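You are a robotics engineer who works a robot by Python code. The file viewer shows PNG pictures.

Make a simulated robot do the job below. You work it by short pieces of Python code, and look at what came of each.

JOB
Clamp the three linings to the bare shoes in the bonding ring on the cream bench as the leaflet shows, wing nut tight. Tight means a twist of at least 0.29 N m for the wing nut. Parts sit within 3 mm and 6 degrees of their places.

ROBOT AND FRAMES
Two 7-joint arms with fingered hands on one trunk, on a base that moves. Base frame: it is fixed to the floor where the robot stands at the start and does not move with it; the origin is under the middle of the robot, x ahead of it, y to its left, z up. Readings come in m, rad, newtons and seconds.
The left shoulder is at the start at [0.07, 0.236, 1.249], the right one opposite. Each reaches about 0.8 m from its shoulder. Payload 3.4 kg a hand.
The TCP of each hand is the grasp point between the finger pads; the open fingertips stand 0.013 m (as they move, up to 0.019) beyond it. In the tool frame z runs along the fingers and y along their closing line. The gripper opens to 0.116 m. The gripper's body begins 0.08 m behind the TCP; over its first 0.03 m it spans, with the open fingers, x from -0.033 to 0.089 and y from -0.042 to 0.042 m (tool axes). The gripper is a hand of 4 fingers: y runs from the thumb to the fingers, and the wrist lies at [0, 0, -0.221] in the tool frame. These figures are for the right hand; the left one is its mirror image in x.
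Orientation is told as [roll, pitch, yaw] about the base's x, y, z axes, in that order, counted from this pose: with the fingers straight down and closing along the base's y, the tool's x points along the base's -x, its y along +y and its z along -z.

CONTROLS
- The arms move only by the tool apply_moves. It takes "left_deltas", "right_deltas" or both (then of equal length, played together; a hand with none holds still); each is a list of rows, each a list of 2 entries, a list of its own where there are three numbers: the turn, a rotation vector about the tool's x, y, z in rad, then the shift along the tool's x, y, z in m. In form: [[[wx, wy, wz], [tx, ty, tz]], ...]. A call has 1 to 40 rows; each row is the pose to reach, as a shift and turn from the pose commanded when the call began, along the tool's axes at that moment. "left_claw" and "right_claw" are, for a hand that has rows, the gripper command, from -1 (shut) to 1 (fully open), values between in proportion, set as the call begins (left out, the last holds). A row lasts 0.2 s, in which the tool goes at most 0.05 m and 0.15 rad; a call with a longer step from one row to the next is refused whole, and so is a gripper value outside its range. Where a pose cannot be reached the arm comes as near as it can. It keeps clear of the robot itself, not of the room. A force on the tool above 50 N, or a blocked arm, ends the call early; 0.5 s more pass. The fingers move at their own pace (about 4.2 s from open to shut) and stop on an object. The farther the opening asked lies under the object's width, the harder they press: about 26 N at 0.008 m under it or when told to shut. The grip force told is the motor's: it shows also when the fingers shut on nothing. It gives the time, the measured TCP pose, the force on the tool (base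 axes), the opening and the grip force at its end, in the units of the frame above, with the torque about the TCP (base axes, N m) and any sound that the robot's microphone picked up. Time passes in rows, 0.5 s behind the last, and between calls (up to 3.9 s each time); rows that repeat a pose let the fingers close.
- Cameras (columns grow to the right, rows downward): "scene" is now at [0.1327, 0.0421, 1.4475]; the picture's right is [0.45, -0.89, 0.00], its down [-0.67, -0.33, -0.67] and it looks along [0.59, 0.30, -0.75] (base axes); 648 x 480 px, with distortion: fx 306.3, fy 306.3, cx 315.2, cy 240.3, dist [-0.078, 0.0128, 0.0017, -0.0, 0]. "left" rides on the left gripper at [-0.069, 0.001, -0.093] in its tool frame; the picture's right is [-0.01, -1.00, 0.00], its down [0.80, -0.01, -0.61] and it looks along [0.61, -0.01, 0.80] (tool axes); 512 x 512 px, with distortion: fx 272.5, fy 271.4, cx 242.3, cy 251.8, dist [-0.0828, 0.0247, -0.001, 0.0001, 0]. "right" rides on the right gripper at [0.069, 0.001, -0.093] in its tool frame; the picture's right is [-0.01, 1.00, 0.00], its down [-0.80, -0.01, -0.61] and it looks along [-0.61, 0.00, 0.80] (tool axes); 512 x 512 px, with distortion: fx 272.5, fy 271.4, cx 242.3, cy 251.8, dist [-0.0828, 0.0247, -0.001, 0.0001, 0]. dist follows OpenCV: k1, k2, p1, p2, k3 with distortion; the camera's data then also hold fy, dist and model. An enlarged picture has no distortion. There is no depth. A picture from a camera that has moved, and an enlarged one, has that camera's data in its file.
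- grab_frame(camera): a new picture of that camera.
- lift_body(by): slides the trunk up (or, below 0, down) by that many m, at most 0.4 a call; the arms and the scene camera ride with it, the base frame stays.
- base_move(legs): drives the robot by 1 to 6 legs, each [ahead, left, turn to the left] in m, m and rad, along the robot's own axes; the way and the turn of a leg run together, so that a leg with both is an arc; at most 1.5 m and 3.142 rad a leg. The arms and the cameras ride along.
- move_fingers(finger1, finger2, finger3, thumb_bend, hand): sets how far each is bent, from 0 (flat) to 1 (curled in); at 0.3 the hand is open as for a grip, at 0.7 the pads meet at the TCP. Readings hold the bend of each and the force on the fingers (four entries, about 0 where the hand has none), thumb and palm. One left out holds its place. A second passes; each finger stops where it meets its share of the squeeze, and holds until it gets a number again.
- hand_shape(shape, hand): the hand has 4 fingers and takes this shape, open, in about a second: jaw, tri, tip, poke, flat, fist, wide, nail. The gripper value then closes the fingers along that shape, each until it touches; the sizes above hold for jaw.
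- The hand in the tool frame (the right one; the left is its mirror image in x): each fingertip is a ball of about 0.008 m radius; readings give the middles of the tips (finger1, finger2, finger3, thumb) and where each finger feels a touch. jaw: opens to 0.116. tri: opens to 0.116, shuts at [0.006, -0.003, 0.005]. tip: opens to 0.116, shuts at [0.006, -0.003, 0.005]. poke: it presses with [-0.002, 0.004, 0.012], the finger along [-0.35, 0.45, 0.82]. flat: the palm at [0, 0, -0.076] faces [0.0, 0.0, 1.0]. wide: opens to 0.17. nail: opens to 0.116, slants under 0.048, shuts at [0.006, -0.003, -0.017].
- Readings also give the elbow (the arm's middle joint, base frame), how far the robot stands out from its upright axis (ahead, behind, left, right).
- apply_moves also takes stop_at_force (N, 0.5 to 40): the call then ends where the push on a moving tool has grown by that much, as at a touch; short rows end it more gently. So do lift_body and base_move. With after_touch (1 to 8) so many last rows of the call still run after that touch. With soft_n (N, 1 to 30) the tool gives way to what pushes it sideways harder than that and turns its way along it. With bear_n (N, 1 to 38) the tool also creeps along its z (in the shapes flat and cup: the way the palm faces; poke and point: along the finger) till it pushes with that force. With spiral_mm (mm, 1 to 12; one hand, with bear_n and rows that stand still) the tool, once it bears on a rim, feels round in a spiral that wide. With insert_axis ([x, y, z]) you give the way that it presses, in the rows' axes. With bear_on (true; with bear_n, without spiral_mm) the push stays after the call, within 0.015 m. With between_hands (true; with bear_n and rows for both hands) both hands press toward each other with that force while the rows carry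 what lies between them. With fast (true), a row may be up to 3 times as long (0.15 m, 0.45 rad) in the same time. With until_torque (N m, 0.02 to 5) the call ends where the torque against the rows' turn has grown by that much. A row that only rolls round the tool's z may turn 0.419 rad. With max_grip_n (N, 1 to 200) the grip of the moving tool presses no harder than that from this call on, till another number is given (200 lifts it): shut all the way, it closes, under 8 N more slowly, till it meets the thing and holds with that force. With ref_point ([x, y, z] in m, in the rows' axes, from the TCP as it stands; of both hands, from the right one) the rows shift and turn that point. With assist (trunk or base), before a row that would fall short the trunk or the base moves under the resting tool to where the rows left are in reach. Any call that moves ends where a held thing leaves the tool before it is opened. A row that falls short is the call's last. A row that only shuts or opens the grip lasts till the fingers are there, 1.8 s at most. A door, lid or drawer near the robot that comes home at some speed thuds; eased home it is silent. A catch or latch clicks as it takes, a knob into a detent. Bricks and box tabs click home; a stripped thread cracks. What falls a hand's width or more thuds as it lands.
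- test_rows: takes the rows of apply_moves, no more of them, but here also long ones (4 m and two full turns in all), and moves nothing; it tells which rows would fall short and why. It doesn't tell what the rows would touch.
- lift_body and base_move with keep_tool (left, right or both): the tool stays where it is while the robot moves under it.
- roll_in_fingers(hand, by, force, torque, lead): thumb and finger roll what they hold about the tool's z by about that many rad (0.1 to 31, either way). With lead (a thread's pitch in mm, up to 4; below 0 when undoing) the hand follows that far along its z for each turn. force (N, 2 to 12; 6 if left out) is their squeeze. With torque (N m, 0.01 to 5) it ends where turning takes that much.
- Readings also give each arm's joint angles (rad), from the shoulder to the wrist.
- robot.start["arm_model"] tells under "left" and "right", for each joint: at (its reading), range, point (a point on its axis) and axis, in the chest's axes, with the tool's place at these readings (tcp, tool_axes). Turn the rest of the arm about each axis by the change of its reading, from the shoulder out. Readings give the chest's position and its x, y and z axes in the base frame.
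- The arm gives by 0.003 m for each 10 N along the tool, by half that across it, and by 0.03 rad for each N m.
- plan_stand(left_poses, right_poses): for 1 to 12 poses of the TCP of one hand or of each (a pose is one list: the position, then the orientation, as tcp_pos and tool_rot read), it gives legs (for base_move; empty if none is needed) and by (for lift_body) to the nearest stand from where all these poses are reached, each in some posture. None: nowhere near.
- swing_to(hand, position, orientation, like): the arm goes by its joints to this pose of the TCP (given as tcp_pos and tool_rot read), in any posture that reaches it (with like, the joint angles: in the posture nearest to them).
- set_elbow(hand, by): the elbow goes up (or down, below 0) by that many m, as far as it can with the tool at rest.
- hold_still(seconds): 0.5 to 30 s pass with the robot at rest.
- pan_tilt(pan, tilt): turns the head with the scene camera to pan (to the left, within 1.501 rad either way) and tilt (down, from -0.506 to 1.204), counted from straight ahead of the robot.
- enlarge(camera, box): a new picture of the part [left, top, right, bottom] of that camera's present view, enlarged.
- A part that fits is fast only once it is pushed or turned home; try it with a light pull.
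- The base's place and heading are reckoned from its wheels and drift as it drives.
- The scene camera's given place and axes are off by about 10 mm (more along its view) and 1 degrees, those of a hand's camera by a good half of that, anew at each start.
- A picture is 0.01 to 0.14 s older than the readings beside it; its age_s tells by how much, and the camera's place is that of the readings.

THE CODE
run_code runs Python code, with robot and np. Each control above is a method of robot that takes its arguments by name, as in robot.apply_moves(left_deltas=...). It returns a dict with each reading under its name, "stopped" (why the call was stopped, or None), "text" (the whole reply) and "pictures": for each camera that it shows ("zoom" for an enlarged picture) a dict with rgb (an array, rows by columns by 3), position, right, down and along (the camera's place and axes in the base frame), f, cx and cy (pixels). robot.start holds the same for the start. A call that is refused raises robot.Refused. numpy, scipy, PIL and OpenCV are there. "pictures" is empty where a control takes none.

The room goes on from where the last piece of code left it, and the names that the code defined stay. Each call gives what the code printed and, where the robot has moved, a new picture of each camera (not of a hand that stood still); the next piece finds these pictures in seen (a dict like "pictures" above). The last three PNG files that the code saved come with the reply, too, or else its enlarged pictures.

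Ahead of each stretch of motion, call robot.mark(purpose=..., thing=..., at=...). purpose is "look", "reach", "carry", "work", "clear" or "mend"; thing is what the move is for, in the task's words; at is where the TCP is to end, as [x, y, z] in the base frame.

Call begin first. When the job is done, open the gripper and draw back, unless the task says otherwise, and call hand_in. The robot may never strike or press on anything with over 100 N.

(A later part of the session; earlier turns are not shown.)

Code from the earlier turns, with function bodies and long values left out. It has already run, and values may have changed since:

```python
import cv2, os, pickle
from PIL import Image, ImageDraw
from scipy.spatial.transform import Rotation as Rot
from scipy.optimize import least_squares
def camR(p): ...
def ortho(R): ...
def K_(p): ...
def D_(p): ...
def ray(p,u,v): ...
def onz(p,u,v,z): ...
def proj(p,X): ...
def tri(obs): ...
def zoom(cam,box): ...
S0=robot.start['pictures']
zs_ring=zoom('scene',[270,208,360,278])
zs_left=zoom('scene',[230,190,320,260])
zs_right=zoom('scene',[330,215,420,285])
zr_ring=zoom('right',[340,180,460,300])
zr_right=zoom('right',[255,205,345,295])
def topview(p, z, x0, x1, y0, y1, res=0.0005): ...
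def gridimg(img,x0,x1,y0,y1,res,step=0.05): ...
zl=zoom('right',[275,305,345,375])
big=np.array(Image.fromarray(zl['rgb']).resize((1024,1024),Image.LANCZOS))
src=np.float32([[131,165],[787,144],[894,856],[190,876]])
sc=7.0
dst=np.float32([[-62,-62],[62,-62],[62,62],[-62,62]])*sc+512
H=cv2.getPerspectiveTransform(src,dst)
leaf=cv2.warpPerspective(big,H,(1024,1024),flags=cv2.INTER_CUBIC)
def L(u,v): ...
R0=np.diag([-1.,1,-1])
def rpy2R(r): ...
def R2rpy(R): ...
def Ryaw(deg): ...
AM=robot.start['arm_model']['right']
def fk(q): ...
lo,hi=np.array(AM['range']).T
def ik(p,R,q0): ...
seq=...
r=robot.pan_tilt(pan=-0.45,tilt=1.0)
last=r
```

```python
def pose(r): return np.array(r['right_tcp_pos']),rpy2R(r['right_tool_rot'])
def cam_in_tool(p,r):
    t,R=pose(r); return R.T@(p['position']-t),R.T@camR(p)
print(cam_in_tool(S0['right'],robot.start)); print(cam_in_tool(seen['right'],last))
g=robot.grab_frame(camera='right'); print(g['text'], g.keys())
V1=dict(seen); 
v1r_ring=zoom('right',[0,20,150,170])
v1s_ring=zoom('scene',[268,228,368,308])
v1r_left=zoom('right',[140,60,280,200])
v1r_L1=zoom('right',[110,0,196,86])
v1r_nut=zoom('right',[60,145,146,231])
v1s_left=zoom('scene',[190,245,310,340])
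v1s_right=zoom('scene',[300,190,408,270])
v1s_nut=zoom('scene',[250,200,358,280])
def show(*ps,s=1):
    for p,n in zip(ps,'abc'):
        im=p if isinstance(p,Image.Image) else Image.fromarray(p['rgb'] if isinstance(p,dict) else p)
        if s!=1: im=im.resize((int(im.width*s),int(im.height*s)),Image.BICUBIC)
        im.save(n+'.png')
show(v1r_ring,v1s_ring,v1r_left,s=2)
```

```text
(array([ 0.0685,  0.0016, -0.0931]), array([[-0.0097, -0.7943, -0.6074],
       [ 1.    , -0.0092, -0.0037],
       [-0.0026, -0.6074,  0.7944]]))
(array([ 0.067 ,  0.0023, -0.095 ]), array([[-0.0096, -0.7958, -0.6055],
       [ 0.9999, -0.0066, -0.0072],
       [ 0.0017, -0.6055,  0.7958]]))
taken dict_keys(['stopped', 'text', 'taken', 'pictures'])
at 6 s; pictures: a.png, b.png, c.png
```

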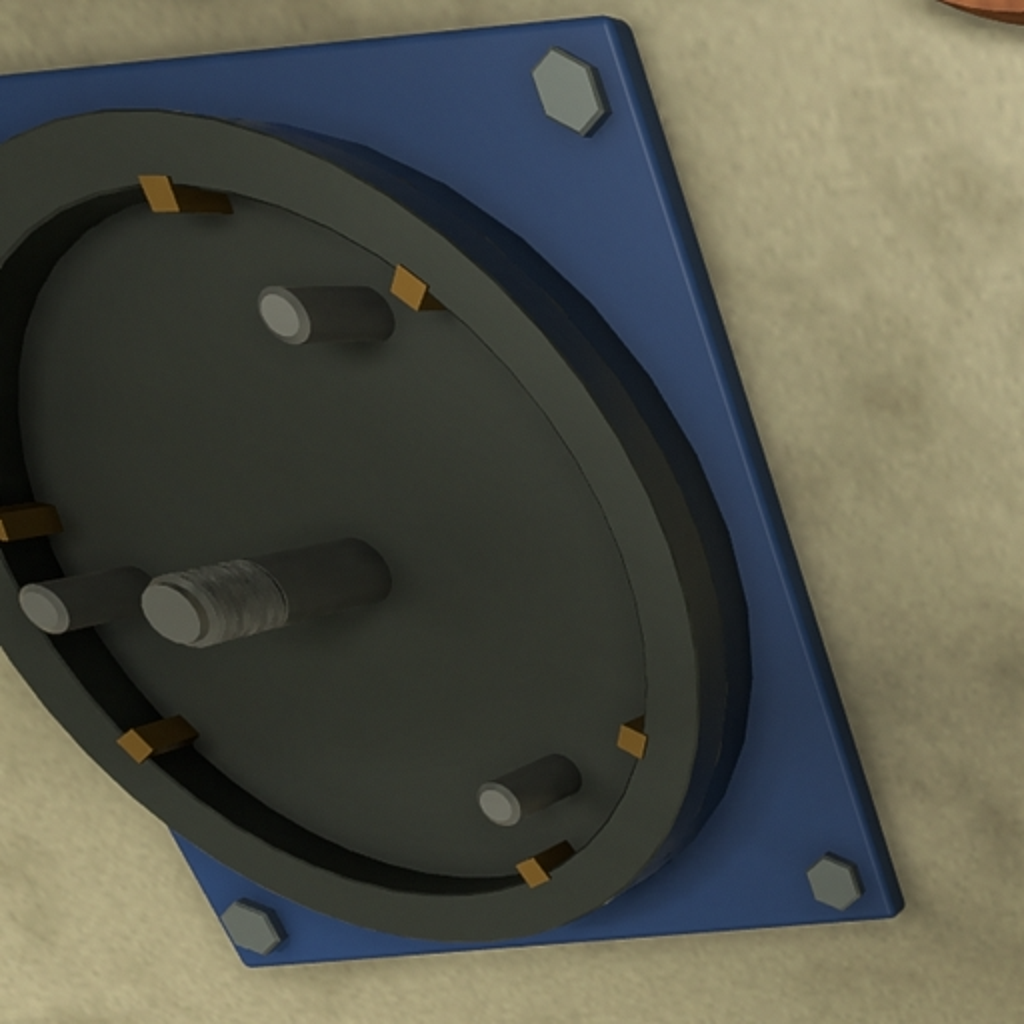

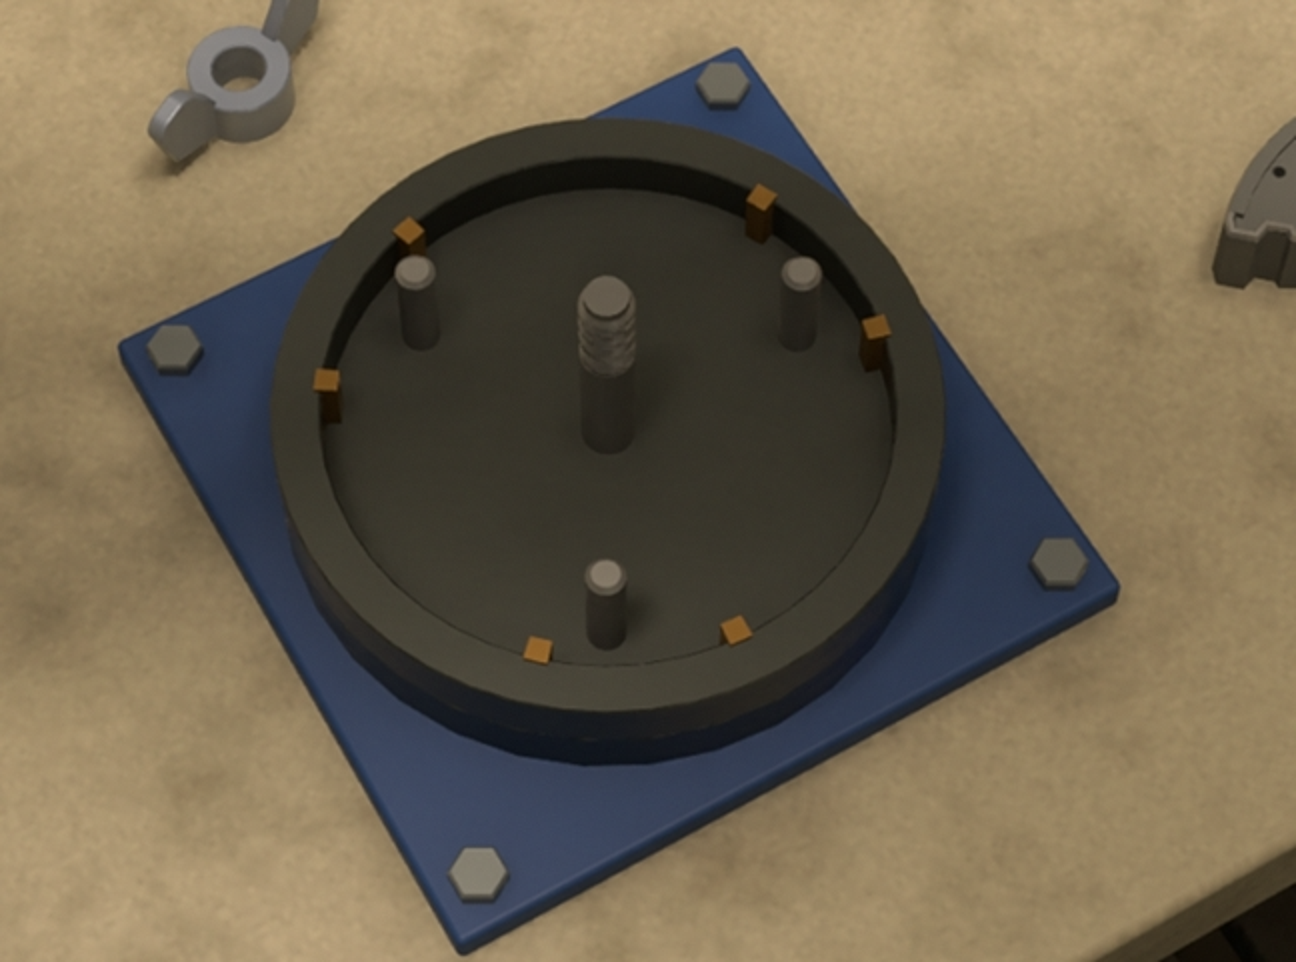

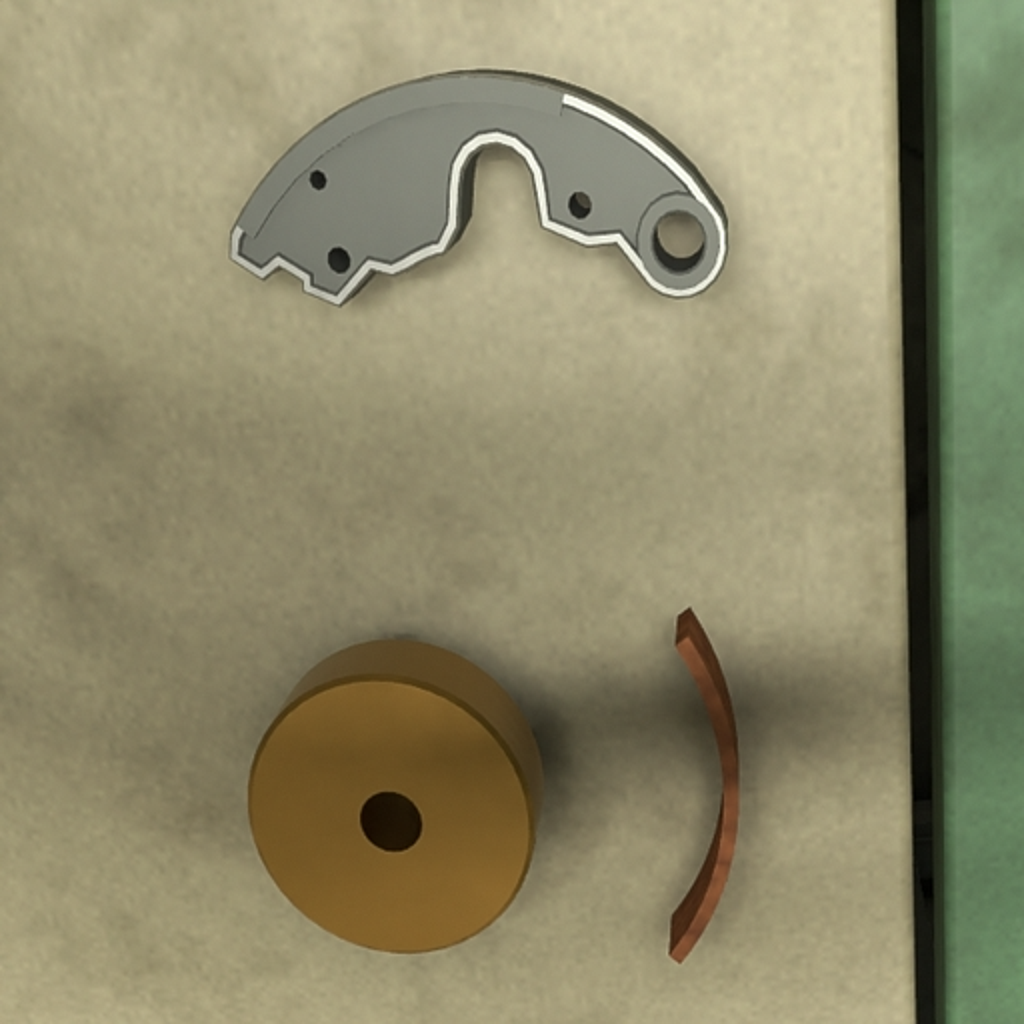

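```python
show(v1r_L1,v1s_left,v1s_right,s=2)
```

```text
at 6 s; pictures: a.png, b.png, c.png
```

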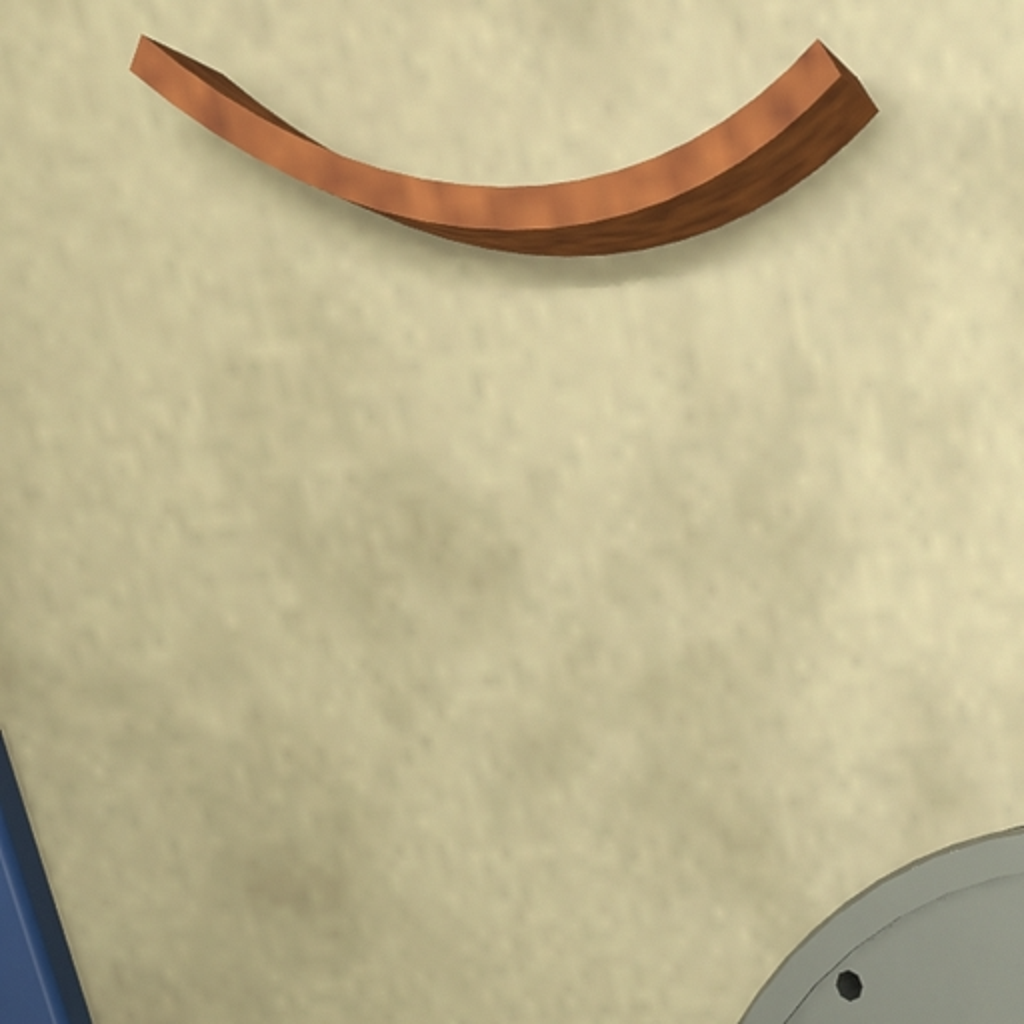

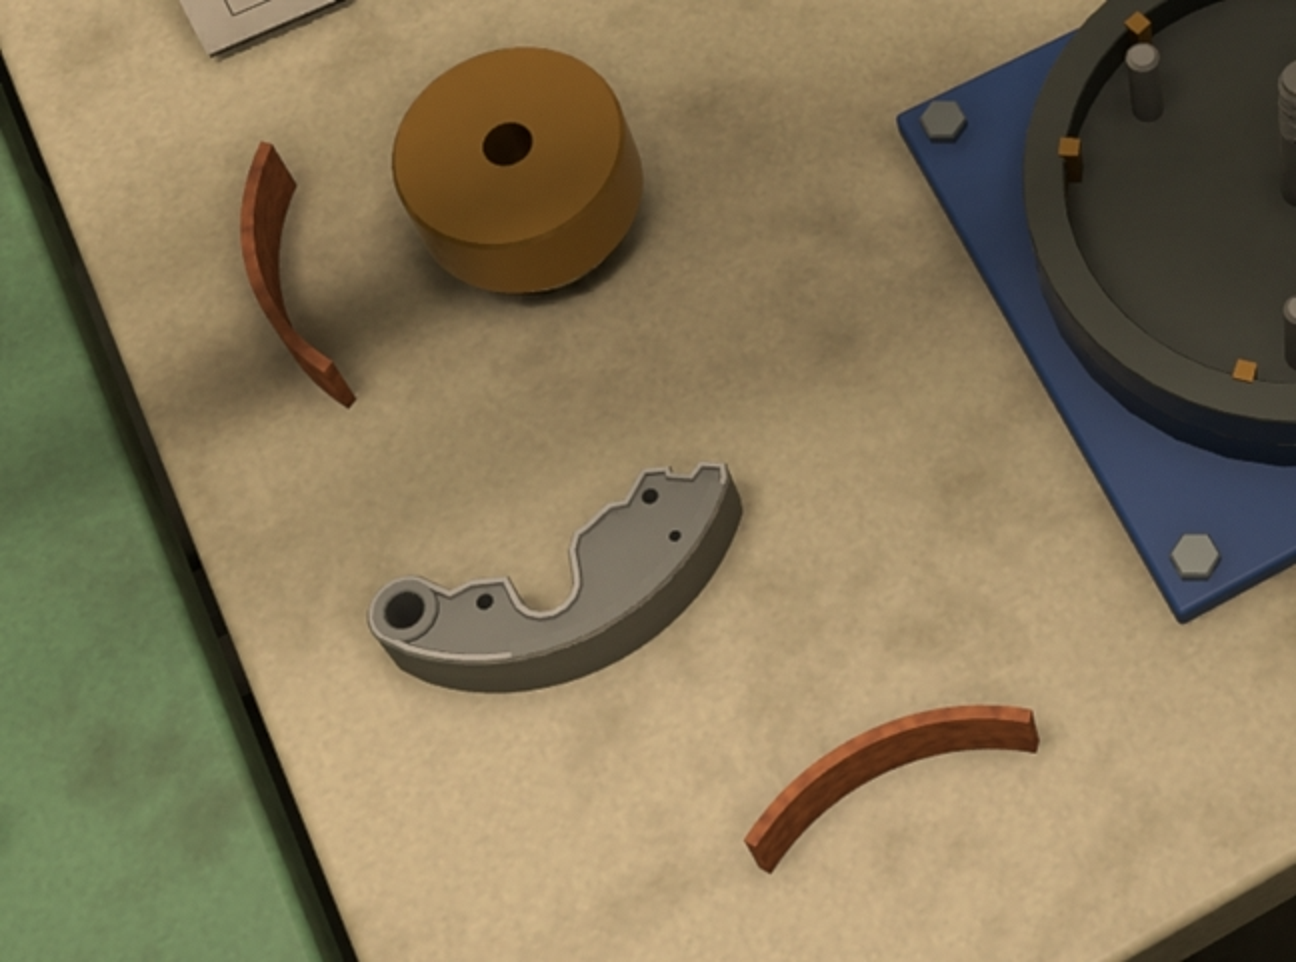

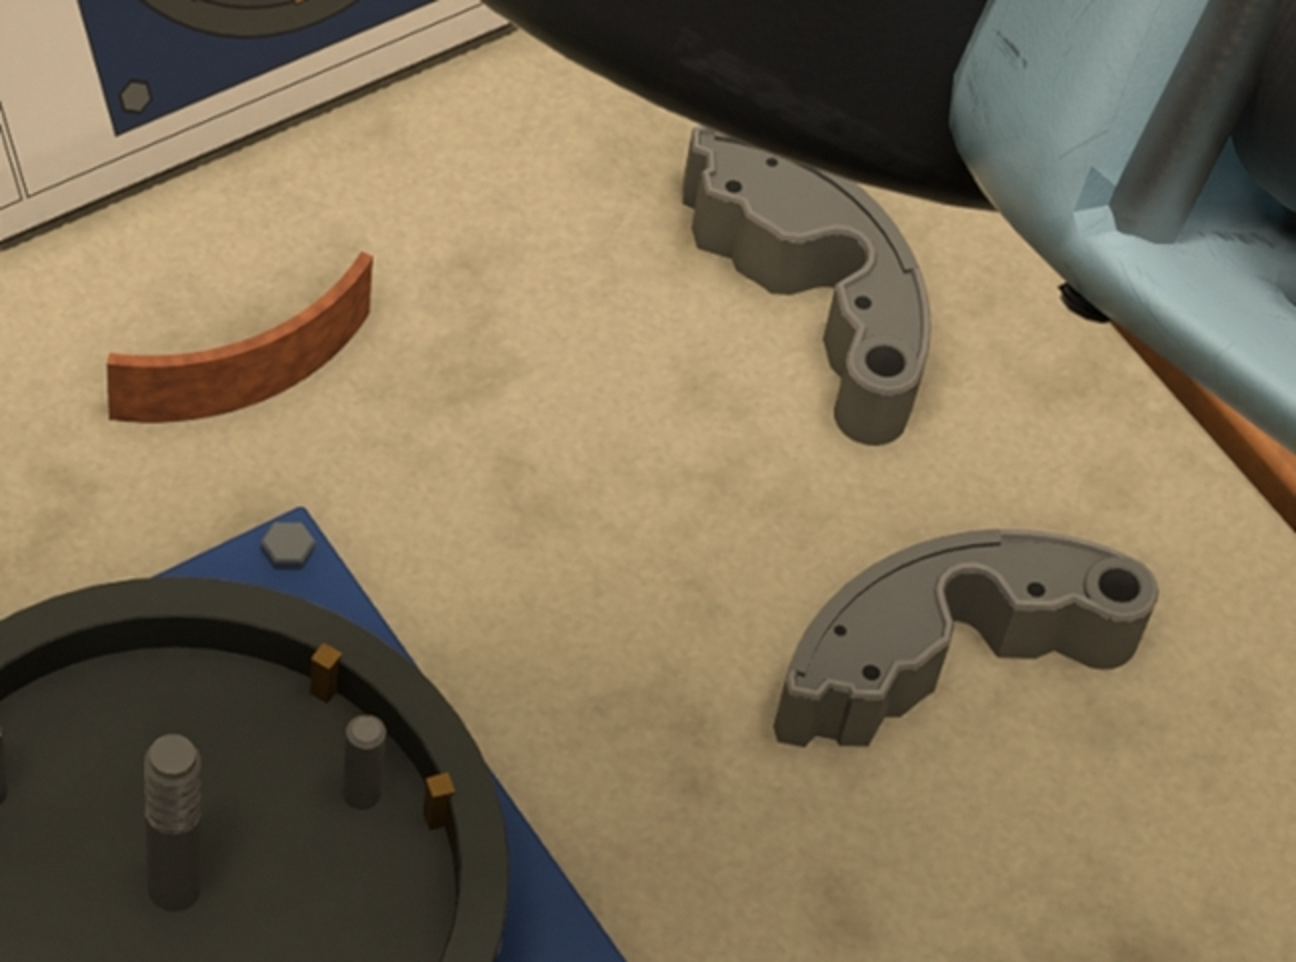

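```python
print(seen['right']['position'],g['pictures']['right']['position'],v1r_ring['position'],v1r_left['position'],seen['right']['along'],g['pictures']['right']['along'])
def nrm(p,u,v,s=1):
    u=(u+.5)/s-.5; v=(v+.5)/s-.5
    return cv2.undistortPoints(np.array([[[u,v]]],float),K_(p),D_(p))[0,0]
VIEWS={}; OBS=[]
def addobs(view,p,pts,s=2,kind=None):
    if view not in VIEWS: VIEWS[view]=dict(t=np.array(p['position'],float),R=ortho(camR(p)),kind=kind or ('hand' if view[0]=='r' else 'scene'))
    for n,(u,v) in pts.items(): OBS.append((view,n,nrm(p,u,v,s),p['f']))
# names: bolts bFL(front/near,left) ; pins p30,p150,p270 ; lugs by angle
addobs('r1',v1r_ring,dict(bFL=(567,91),bBL=(833,883),bBR=(250,927),p150=(280,315),p30=(497,804),p270=(40,608),stud=(168,612),l176=(159,193),l137=(409,286),l56=(632,740),l17=(533,872),l296=(136,745)))
addobs('s1',v1s_ring,dict(bFL=(478,872),bBL=(174,347),bBR=(723,82),bFR=(1060,561),p150=(605,574),p30=(414,271),p270=(802,272),stud=(606,296),l176=(736,629),l137=(538,650),l56=(326,380),l17=(409,231),l296=(762,196),l257=(876,326)))
addobs('s0',zs_ring,dict(bFL=(96,314),bBL=(232,106),bBR=(505,191),bFR=(389,415),p150=(216,245),p30=(293.5,121),p270=(403,228),stud=(303.5,149),l176=(240,308),l137=(179.5,256),l56=(236,134),l17=(321,119.5),l296=(438.5,210),l257=(414.5,276.5)),s=1,kind='free')
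addobs('r1',v1r_ring,dict(f150=(367,313),f30=(559,776),fstud=(357,574)))
addobs('s1',v1s_ring,dict(f150=(606,631),f30=(420,334),f270=(797,335),fstud=(607,432)))
addobs('r1',v1r_L1,dict(L1_ri=(142,35),L1_ro=(130,68),L1_li=(818,39),L1_lo=(842,73),L1_lob=(878,111)))
addobs('s1',v1s_left,dict(L1_li=(755,850),L1_lo=(745,842),L1_lob=(759,866),L1_ro=(1032,711),L1_ri=(1031,722),C_hole=(404,609),C_h1=(485,601),C_h2=(650,495),C_h3=(675,536),cone=(507,143),L3_fi=(272,143),L3_fo=(261,142),L3_ni=(333,362),L3_no=(327,371),L3_nob=(349,407)))
addobs('r1',v1r_left,dict(C_hole=(679,241),C_h1=(579.5,205),C_h2=(339,260),C_h3=(318,180),cone=(391,821),L3_fi=(669,955),L3_fo=(680,963),L3_ni=(675,645),L3_no=(689,636),L3_nob=(690,607)))
addobs('s0',zs_left,dict(C_hole=(133,202),C_h1=(156.5,223),C_h2=(242.5,242),C_h3=(232,260),cone=(347,92)),s=1)
addobs('s1',v1s_right,dict(A_hole=(1119,585),A_h1=(1036,589),A_h2=(871,672),A_h3=(840,630),B_hole=(884,361),B_h1=(863,302),B_h2=(733,186),B_h3=(771,162)))
addobs('r0',zr_right,dict(A_hole=(122,127),A_h1=(174,148),A_h2=(321.5,142),A_h3=(316.5,176),B_hole=(145,324),B_h1=(125,362.5),B_h2=(141.5,456.5),B_h3=(107,461)),s=1,kind='free')
addobs('r0',zr_ring,dict(bFR=(115.5,112),bFL=(459,94),p270=(165,296),l257=(137,256)),s=1)
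addobs('s0',zs_right,dict(A_hole=(350,415),A_h1=(318,389),A_h2=(215.5,353.5),B_hole=(379,274),B_h1=(402.5,252.5)),s=1)
RN=['cx','cy','z0','th','b','zb','rp','zp','rl','zl','zs']
RP=np.array([.62,.295,.815,0.02,.062,-.005,.042,.023,.053,.014,.05])
def ringpt(n,P):
    cx,cy,z0,th,b,zb,rp,zp,rl,zl,zs=P
    def pol(r,a,z): a=np.radians(a)+th; return np.array([cx+r*np.cos(a),cy+r*np.sin(a),z0+z])
    if n=='stud': return pol(0,0,zs)
    if n=='fstud': return pol(0,0,0)
    if n in('bFL','bBL','bBR','bFR'): return pol(b*2**.5,dict(bFL=135,bBL=45,bBR=-45,bFR=-135)[n],zb)
    if n[0]=='p' and n[1:].isdigit(): return pol(rp,int(n[1:]),zp)
    if n[0]=='f' and n[1:].isdigit(): return pol(rp,int(n[1:]),0)
    if n[0]=='l' and n[1:].isdigit(): return pol(rl,{56:56.25,176:176.25,296:296.25,17:16.75,137:136.75,257:256.75}[int(n[1:])],zl)
    return None
PTS={}; HE=np.zeros(6); VP={}
def viewpose(v,he,d):
    V=VIEWS[v]; t,R=V['t'],V['R']
    if V['kind']=='hand': t=t+R@he[:3]; R=R@Rot.from_rotvec(he[3:]).as_matrix()
    return t+d[:3],Rot.from_rotvec(d[3:]).as_matrix()@R
SIG=dict(hand=(0.0005,0.0015),scene=(0.012,0.02),free=(0.03,0.04))
EXTRA=[]
def BA(verbose=True):
    global RP,HE,COV
    vs=list(VIEWS); names=sorted({n for _,n,_,_ in OBS if ringpt(n,RP) is None})
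    names=[n for n in names if len({v for v,m,_,_ in OBS if m==n})>1]
    for n in names:
        if n not in PTS:
            v,_,q,_=[o for o in OBS if o[1]==n][-1]; d=VIEWS[v]['R']@np.r_[q,1]; PTS[n]=VIEWS[v]['t']+d*(0.82-VIEWS[v]['t'][2])/d[2]
    x0=np.r_[RP,HE,np.concatenate([VP.get(v,np.zeros(6)) for v in vs]),np.concatenate([PTS[n] for n in names])]
    ob=[o for o in OBS if o[1] in names or ringpt(o[1],RP) is not None]
    def f(x):
        P=x[:11];he=x[11:17];D=x[17:17+6*len(vs)].reshape(-1,6);X=dict(zip(names,x[17+6*len(vs):].reshape(-1,3)))
        ps={v:viewpose(v,he,d) for v,d in zip(vs,D)}; out=[]
        for v,n,q,ff in ob:
            if n not in X: X[n]=ringpt(n,P)
            t,R=ps[v]; c=R.T@(X[n]-t); out.append((c[:2]/c[2]-q)*ff/0.6)
        for v,d in zip(vs,D):
            a,b=SIG[VIEWS[v]['kind']]; out+= [d[:3]/a,d[3:]/b]
        out+=[he[:3]/0.005,he[3:]/0.008]
        for e in EXTRA: out.append(e(P,he,X))
        return np.concatenate(out)
    s=least_squares(f,x0,x_scale=0.001,loss='soft_l1',f_scale=2.0); x=s.x
    RP=x[:11];HE=x[11:17]
    for v,d in zip(vs,x[17:17+6*len(vs)].reshape(-1,6)): VP[v]=d
    for n,X in zip(names,x[17+6*len(vs):].reshape(-1,3)): PTS[n]=X
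    COV=np.linalg.inv(s.jac.T@s.jac); sd=np.sqrt(np.diag(COV))
    res=s.fun[:2*len(ob)].reshape(-1,2)*0.6
    if verbose:
        print('rms px',res.std(),[(o[0],o[1],np.round(r_,1)) for o,r_ in zip(ob,res) if np.abs(r_).max()>1.5])
        print({n:(round(float(a),4),round(float(b),4)) for n,a,b in zip(RN,RP,sd)})
        print('HE',HE,sd[11:17])
        for v in vs: print(v,VP[v])
BA()
for n in PTS: print(n,PTS[n])
```

```text
[0.5705 0.5108 1.1703] [0.5705 0.5108 1.1703] [0.5705 0.5108 1.1703] [0.5705 0.5108 1.1703] [ 0.6046 -0.0142 -0.7964] [ 0.6046 -0.0142 -0.7964]
rms px 0.3691130195912307 [('r1', 'fstud', array([ 0.8, -2.2])), ('s1', 'fstud', array([ 0.5, -1.5]))]
{'cx': (0.6068, 0.0053), 'cy': (0.2919, 0.0067), 'z0': (0.8289, 0.0109), 'th': (0.0543, 0.0075), 'b': (0.0609, 0.0016), 'zb': (-0.0091, 0.0003), 'rp': (0.0409, 0.0011), 'zp': (0.0228, 0.0006), 'rl': (0.0518, 0.0013), 'zl': (0.0122, 0.0004), 'zs': (0.0494, 0.0013)}
HE [ 0.0009  0.0003 -0.0003  0.0088  0.0057  0.0045] [0.0046 0.0045 0.0048 0.0028 0.0049 0.0061]
r1 [ 0.      0.      0.      0.0002  0.0003 -0.    ]
s1 [ 0.0007 -0.0046 -0.003   0.008  -0.0025 -0.0032]
s0 [-0.0019 -0.004  -0.0008  0.0055  0.0066  0.003 ]
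r0 [-0.0046 -0.0005  0.0031  0.0043  0.0108  0.005 ]
A_h1 [0.591  0.1104 0.8264]
A_h2 [0.5893 0.1497 0.8265]
A_h3 [0.6001 0.15   0.8266]
A_hole [0.5839 0.0959 0.8276]
B_h1 [0.6664 0.1029 0.8263]
B_h2 [0.7051 0.1109 0.8263]
B_h3 [0.7071 0.1002 0.8262]
B_hole [0.6513 0.1075 0.8271]
C_h1 [0.5971 0.4866 0.8268]
C_h2 [0.6038 0.448  0.827 ]
C_h3 [0.5931 0.4464 0.8268]
C_hole [0.6022 0.502  0.8281]
L1_li [0.5237 0.4545 0.8267]
L1_lo [0.5259 0.4562 0.8266]
L1_lob [0.5262 0.4562 0.8087]
L1_ri [0.5224 0.3957 0.827 ]
L1_ro [0.5245 0.3943 0.8275]
L3_fi [0.7206 0.4953 0.8302]
L3_fo [0.7226 0.4974 0.8295]
L3_ni [0.6632 0.4989 0.8281]
L3_no [0.6622 0.5011 0.827 ]
L3_nob [0.6616 0.5011 0.8095]
cone [0.6887 0.4474 0.8425]
at 6 s; pictures: none, as the robot has not moved
```

```python
from scipy.spatial.transform import Slerp
from scipy.interpolate import PchipInterpolator
CMD=[np.array([0.6383,0.5083,1.076]),rpy2R([0,0,-0.009])]
LOG=[]
def yawof(R): return np.degrees(R2rpy(R)[2])
CYAW=yawof(CMD[1])
def claw(w): return float(np.clip(2*w/0.116-1,-1,1))
def brief(r):
    print('t',r['time'],'stop',r['stopped'],'pos',r['right_tcp_pos'],'rot',r['right_tool_rot'],'F',r['right_contact_force'],'T',r['right_wrist_torque'],'open',r['right_opening'],'grip',r['right_grasp_force'],'ff',r['right_finger forces'])
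    print('   tips',r['right_fingertips'],'q',r['right_joint angles'])
    ex={k:v for k,v in r.items() if k not in robot.start and not k.startswith('left')}
    if ex: print('   ',ex)
def send(poses,w=None,**kw):
    global last,CMD
    t0,Rc=CMD; rows=[[Rot.from_matrix(Rc.T@R).as_rotvec().tolist(),(Rc.T@(np.array(t)-t0)).tolist()] for t,R in poses]
    if w is not None: kw['right_claw']=claw(w)
    r=robot.apply_moves(right_deltas=rows,**kw); last=r
    if r['stopped'] or 'bear_n' in kw or 'soft_n' in kw: CMD=[np.array(r['right_tcp_pos']),poses[-1][1]]; print('CMD reset')
    else: CMD=[np.array(poses[-1][0],float),poses[-1][1]]
    LOG.append((CMD[0].copy(),CMD[1].copy(),r)); brief(r)
    t,R=pose(r); print('   meas-cmd mm',(t-CMD[0])*1e3,'mrad',Rot.from_matrix(R@CMD[1].T).as_rotvec()*1e3)
    return r
def path(wps,v=0.035,wv=0.14,nmin=2):
    # wps: [x,y,z,yaw_deg]; smooth path from the commanded pose
    P=np.array([np.r_[CMD[0],CYAW]]+[list(w) for w in wps],float)
    seg=np.maximum(np.linalg.norm(np.diff(P[:,:3],axis=0),axis=1)/v,np.abs(np.radians(np.diff(P[:,3])))/wv)+1e-6
    f=PchipInterpolator(np.r_[0,np.cumsum(seg)],P); Q=f(np.linspace(0,seg.sum(),600))
    c=np.r_[0,np.cumsum(np.maximum(np.linalg.norm(np.diff(Q[:,:3],axis=0),axis=1)/v,np.abs(np.radians(np.diff(Q[:,3])))/wv)+1e-12)]
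    n=max(nmin,int(np.ceil(c[-1]+1.3))); wts=np.ones(n)
    if n>=3: wts[0]=0.55; wts[-1]=0.35; wts[-2]=0.8
    s=np.cumsum(wts)/wts.sum()*c[-1]
    W=np.stack([np.interp(s,c,Q[:,k]) for k in range(4)],1); return W
def go(wps,w=None,v=0.035,hold=0,nmin=2,**kw):
    global CYAW
    W=path(wps,v=v,nmin=nmin); ps=[(q[:3],Ryaw(q[3])) for q in W]; ps+= [ps[-1]]*hold
    r=send(ps,w,**kw); CYAW=W[-1,3]; return r
robot.mark(purpose='reach',thing='first lining',at=[0.530,0.425,0.829])
r=go([[0.530,0.425,0.905,-91.3]],w=0.03)
print(r['pictures'].keys())
```

```text
t 9.1 stop None pos [0.5306, 0.4246, 0.9058] rot [-0.002, -0.004, -1.591] F [0.3, 0.5, 0.5] T [0.0, -0.01, 0.0] open 0.0301 grip 0.0 ff [0.1, 0.0, 0.0, 0.1, 0.0, 0.0]
   tips [[0.0192, 0.0223, 0.0042], [-0.0192, 0.0228, 0.0039], [-0.019, -0.0231, 0.0039], [0.0191, -0.0229, 0.0046]] q [0.974, 0.494, -1.41, 2.042, 1.042, -1.682, 1.487]
    {"right joints allow a turn about the tool's z of": [1.745, -4.538]}
   meas-cmd mm [ 0.6 -0.4  0.8] mrad [-3.9562  2.0853  2.4816]
dict_keys([])
at 9 s; pictures: scene, right
```

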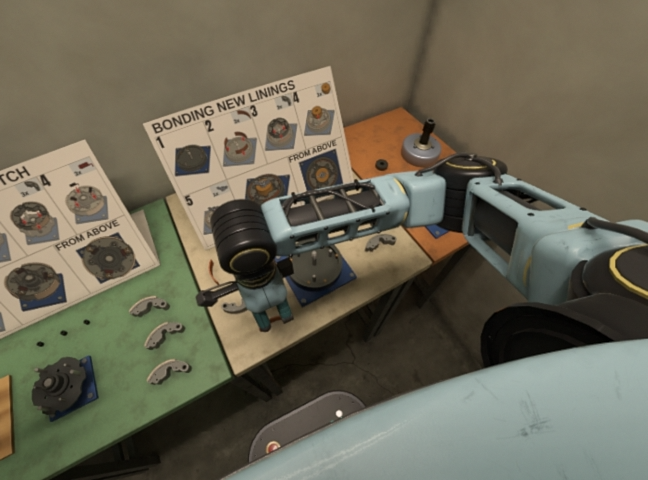

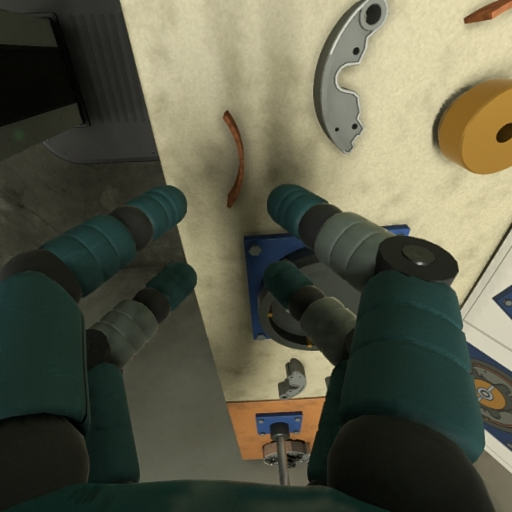

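```python
V2=dict(seen); r2=last
print(cam_in_tool(seen['right'],last)); print(CMD[1].T@(seen['right']['position']-CMD[0]),CMD[1].T@camR(seen['right']))
v2_L1=zoom('right',[175,100,295,220])
v2_C=zoom('right',[270,0,430,160])
v2_ring=zoom('right',[215,225,395,405])
v2_tips=zoom('right',[150,165,320,335])
v2_cone=zoom('right',[352,0,512,160])
v2s_hand=zoom('scene',[215,265,323,345])
show(v2_L1,v2_C,v2_ring,s=2)
```

```text
(array([ 0.0682,  0.0014, -0.0925]), array([[-0.0104, -0.795 , -0.6066],
       [ 0.9999, -0.009 , -0.0054],
       [-0.0012, -0.6066,  0.795 ]]))
[ 0.0682  0.0021 -0.093 ] [[-0.0079 -0.7925 -0.6098]
 [ 0.9999 -0.0058 -0.0055]
 [ 0.0008 -0.6098  0.7926]]
at 9 s; pictures: a.png, b.png, c.png
```

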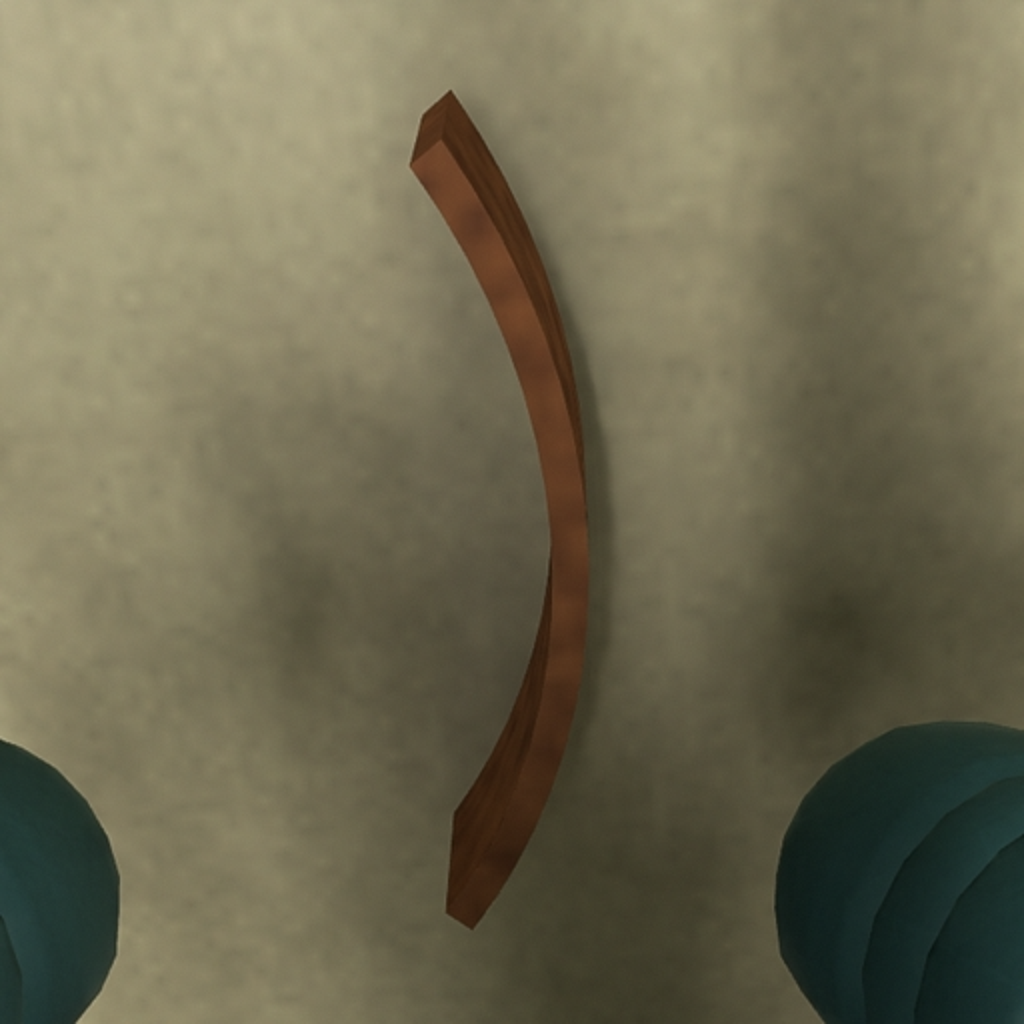

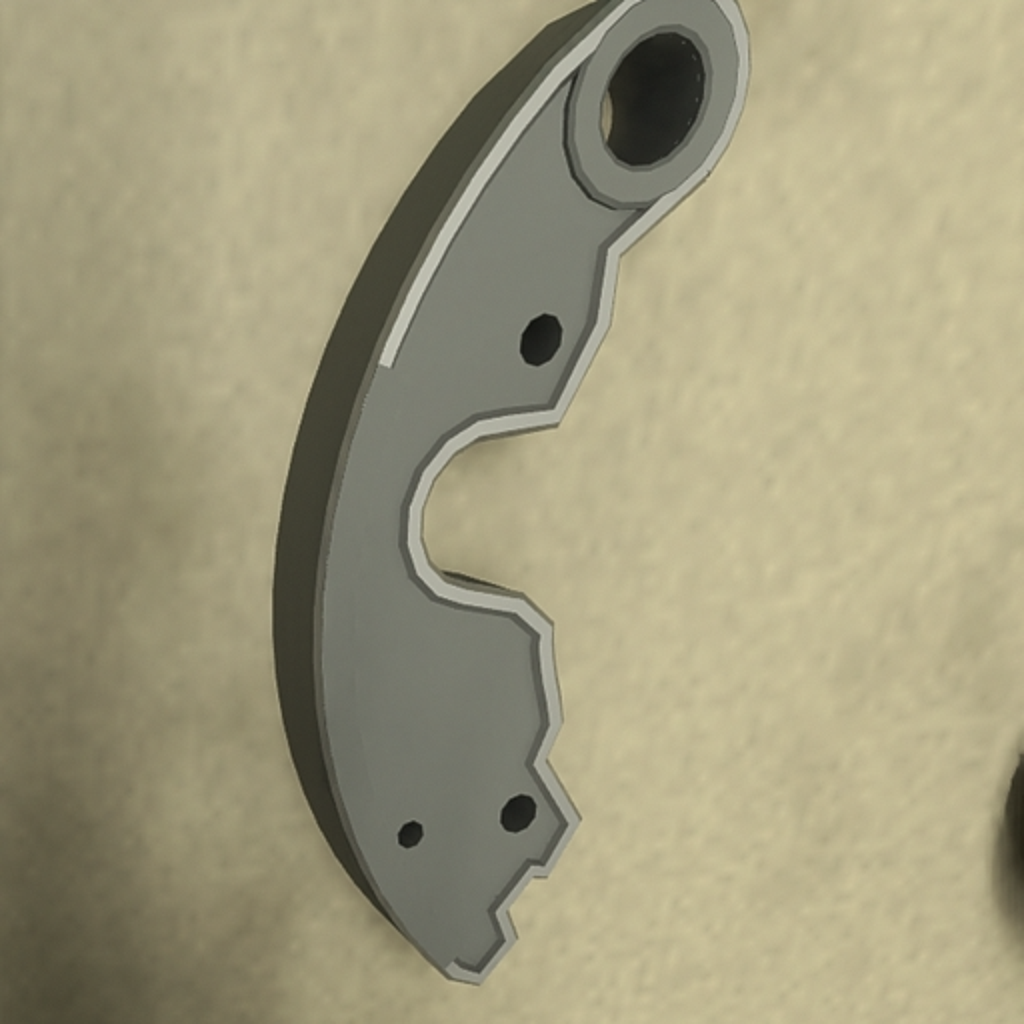

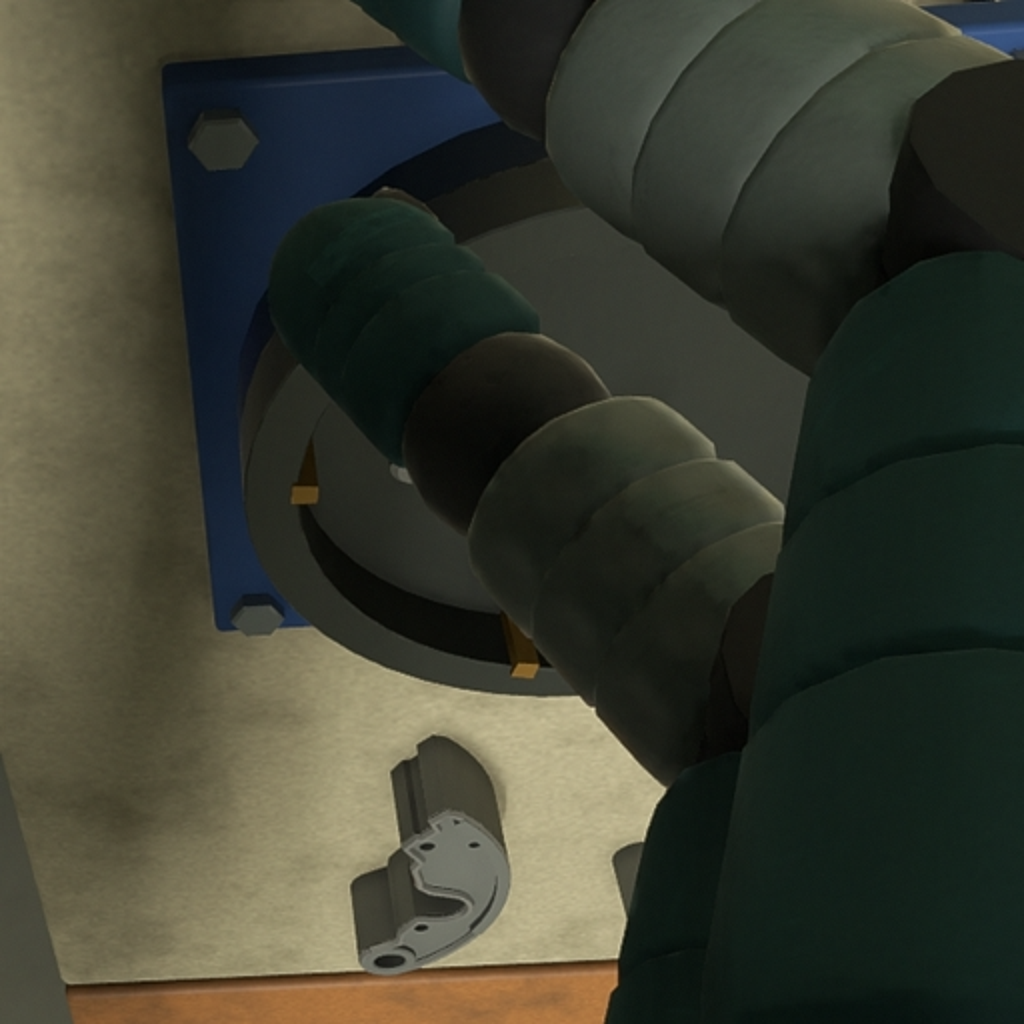

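```python
show(v2_tips,v2_cone,v2s_hand,s=2)
```

```text
at 9 s; pictures: a.png, b.png, c.png
```

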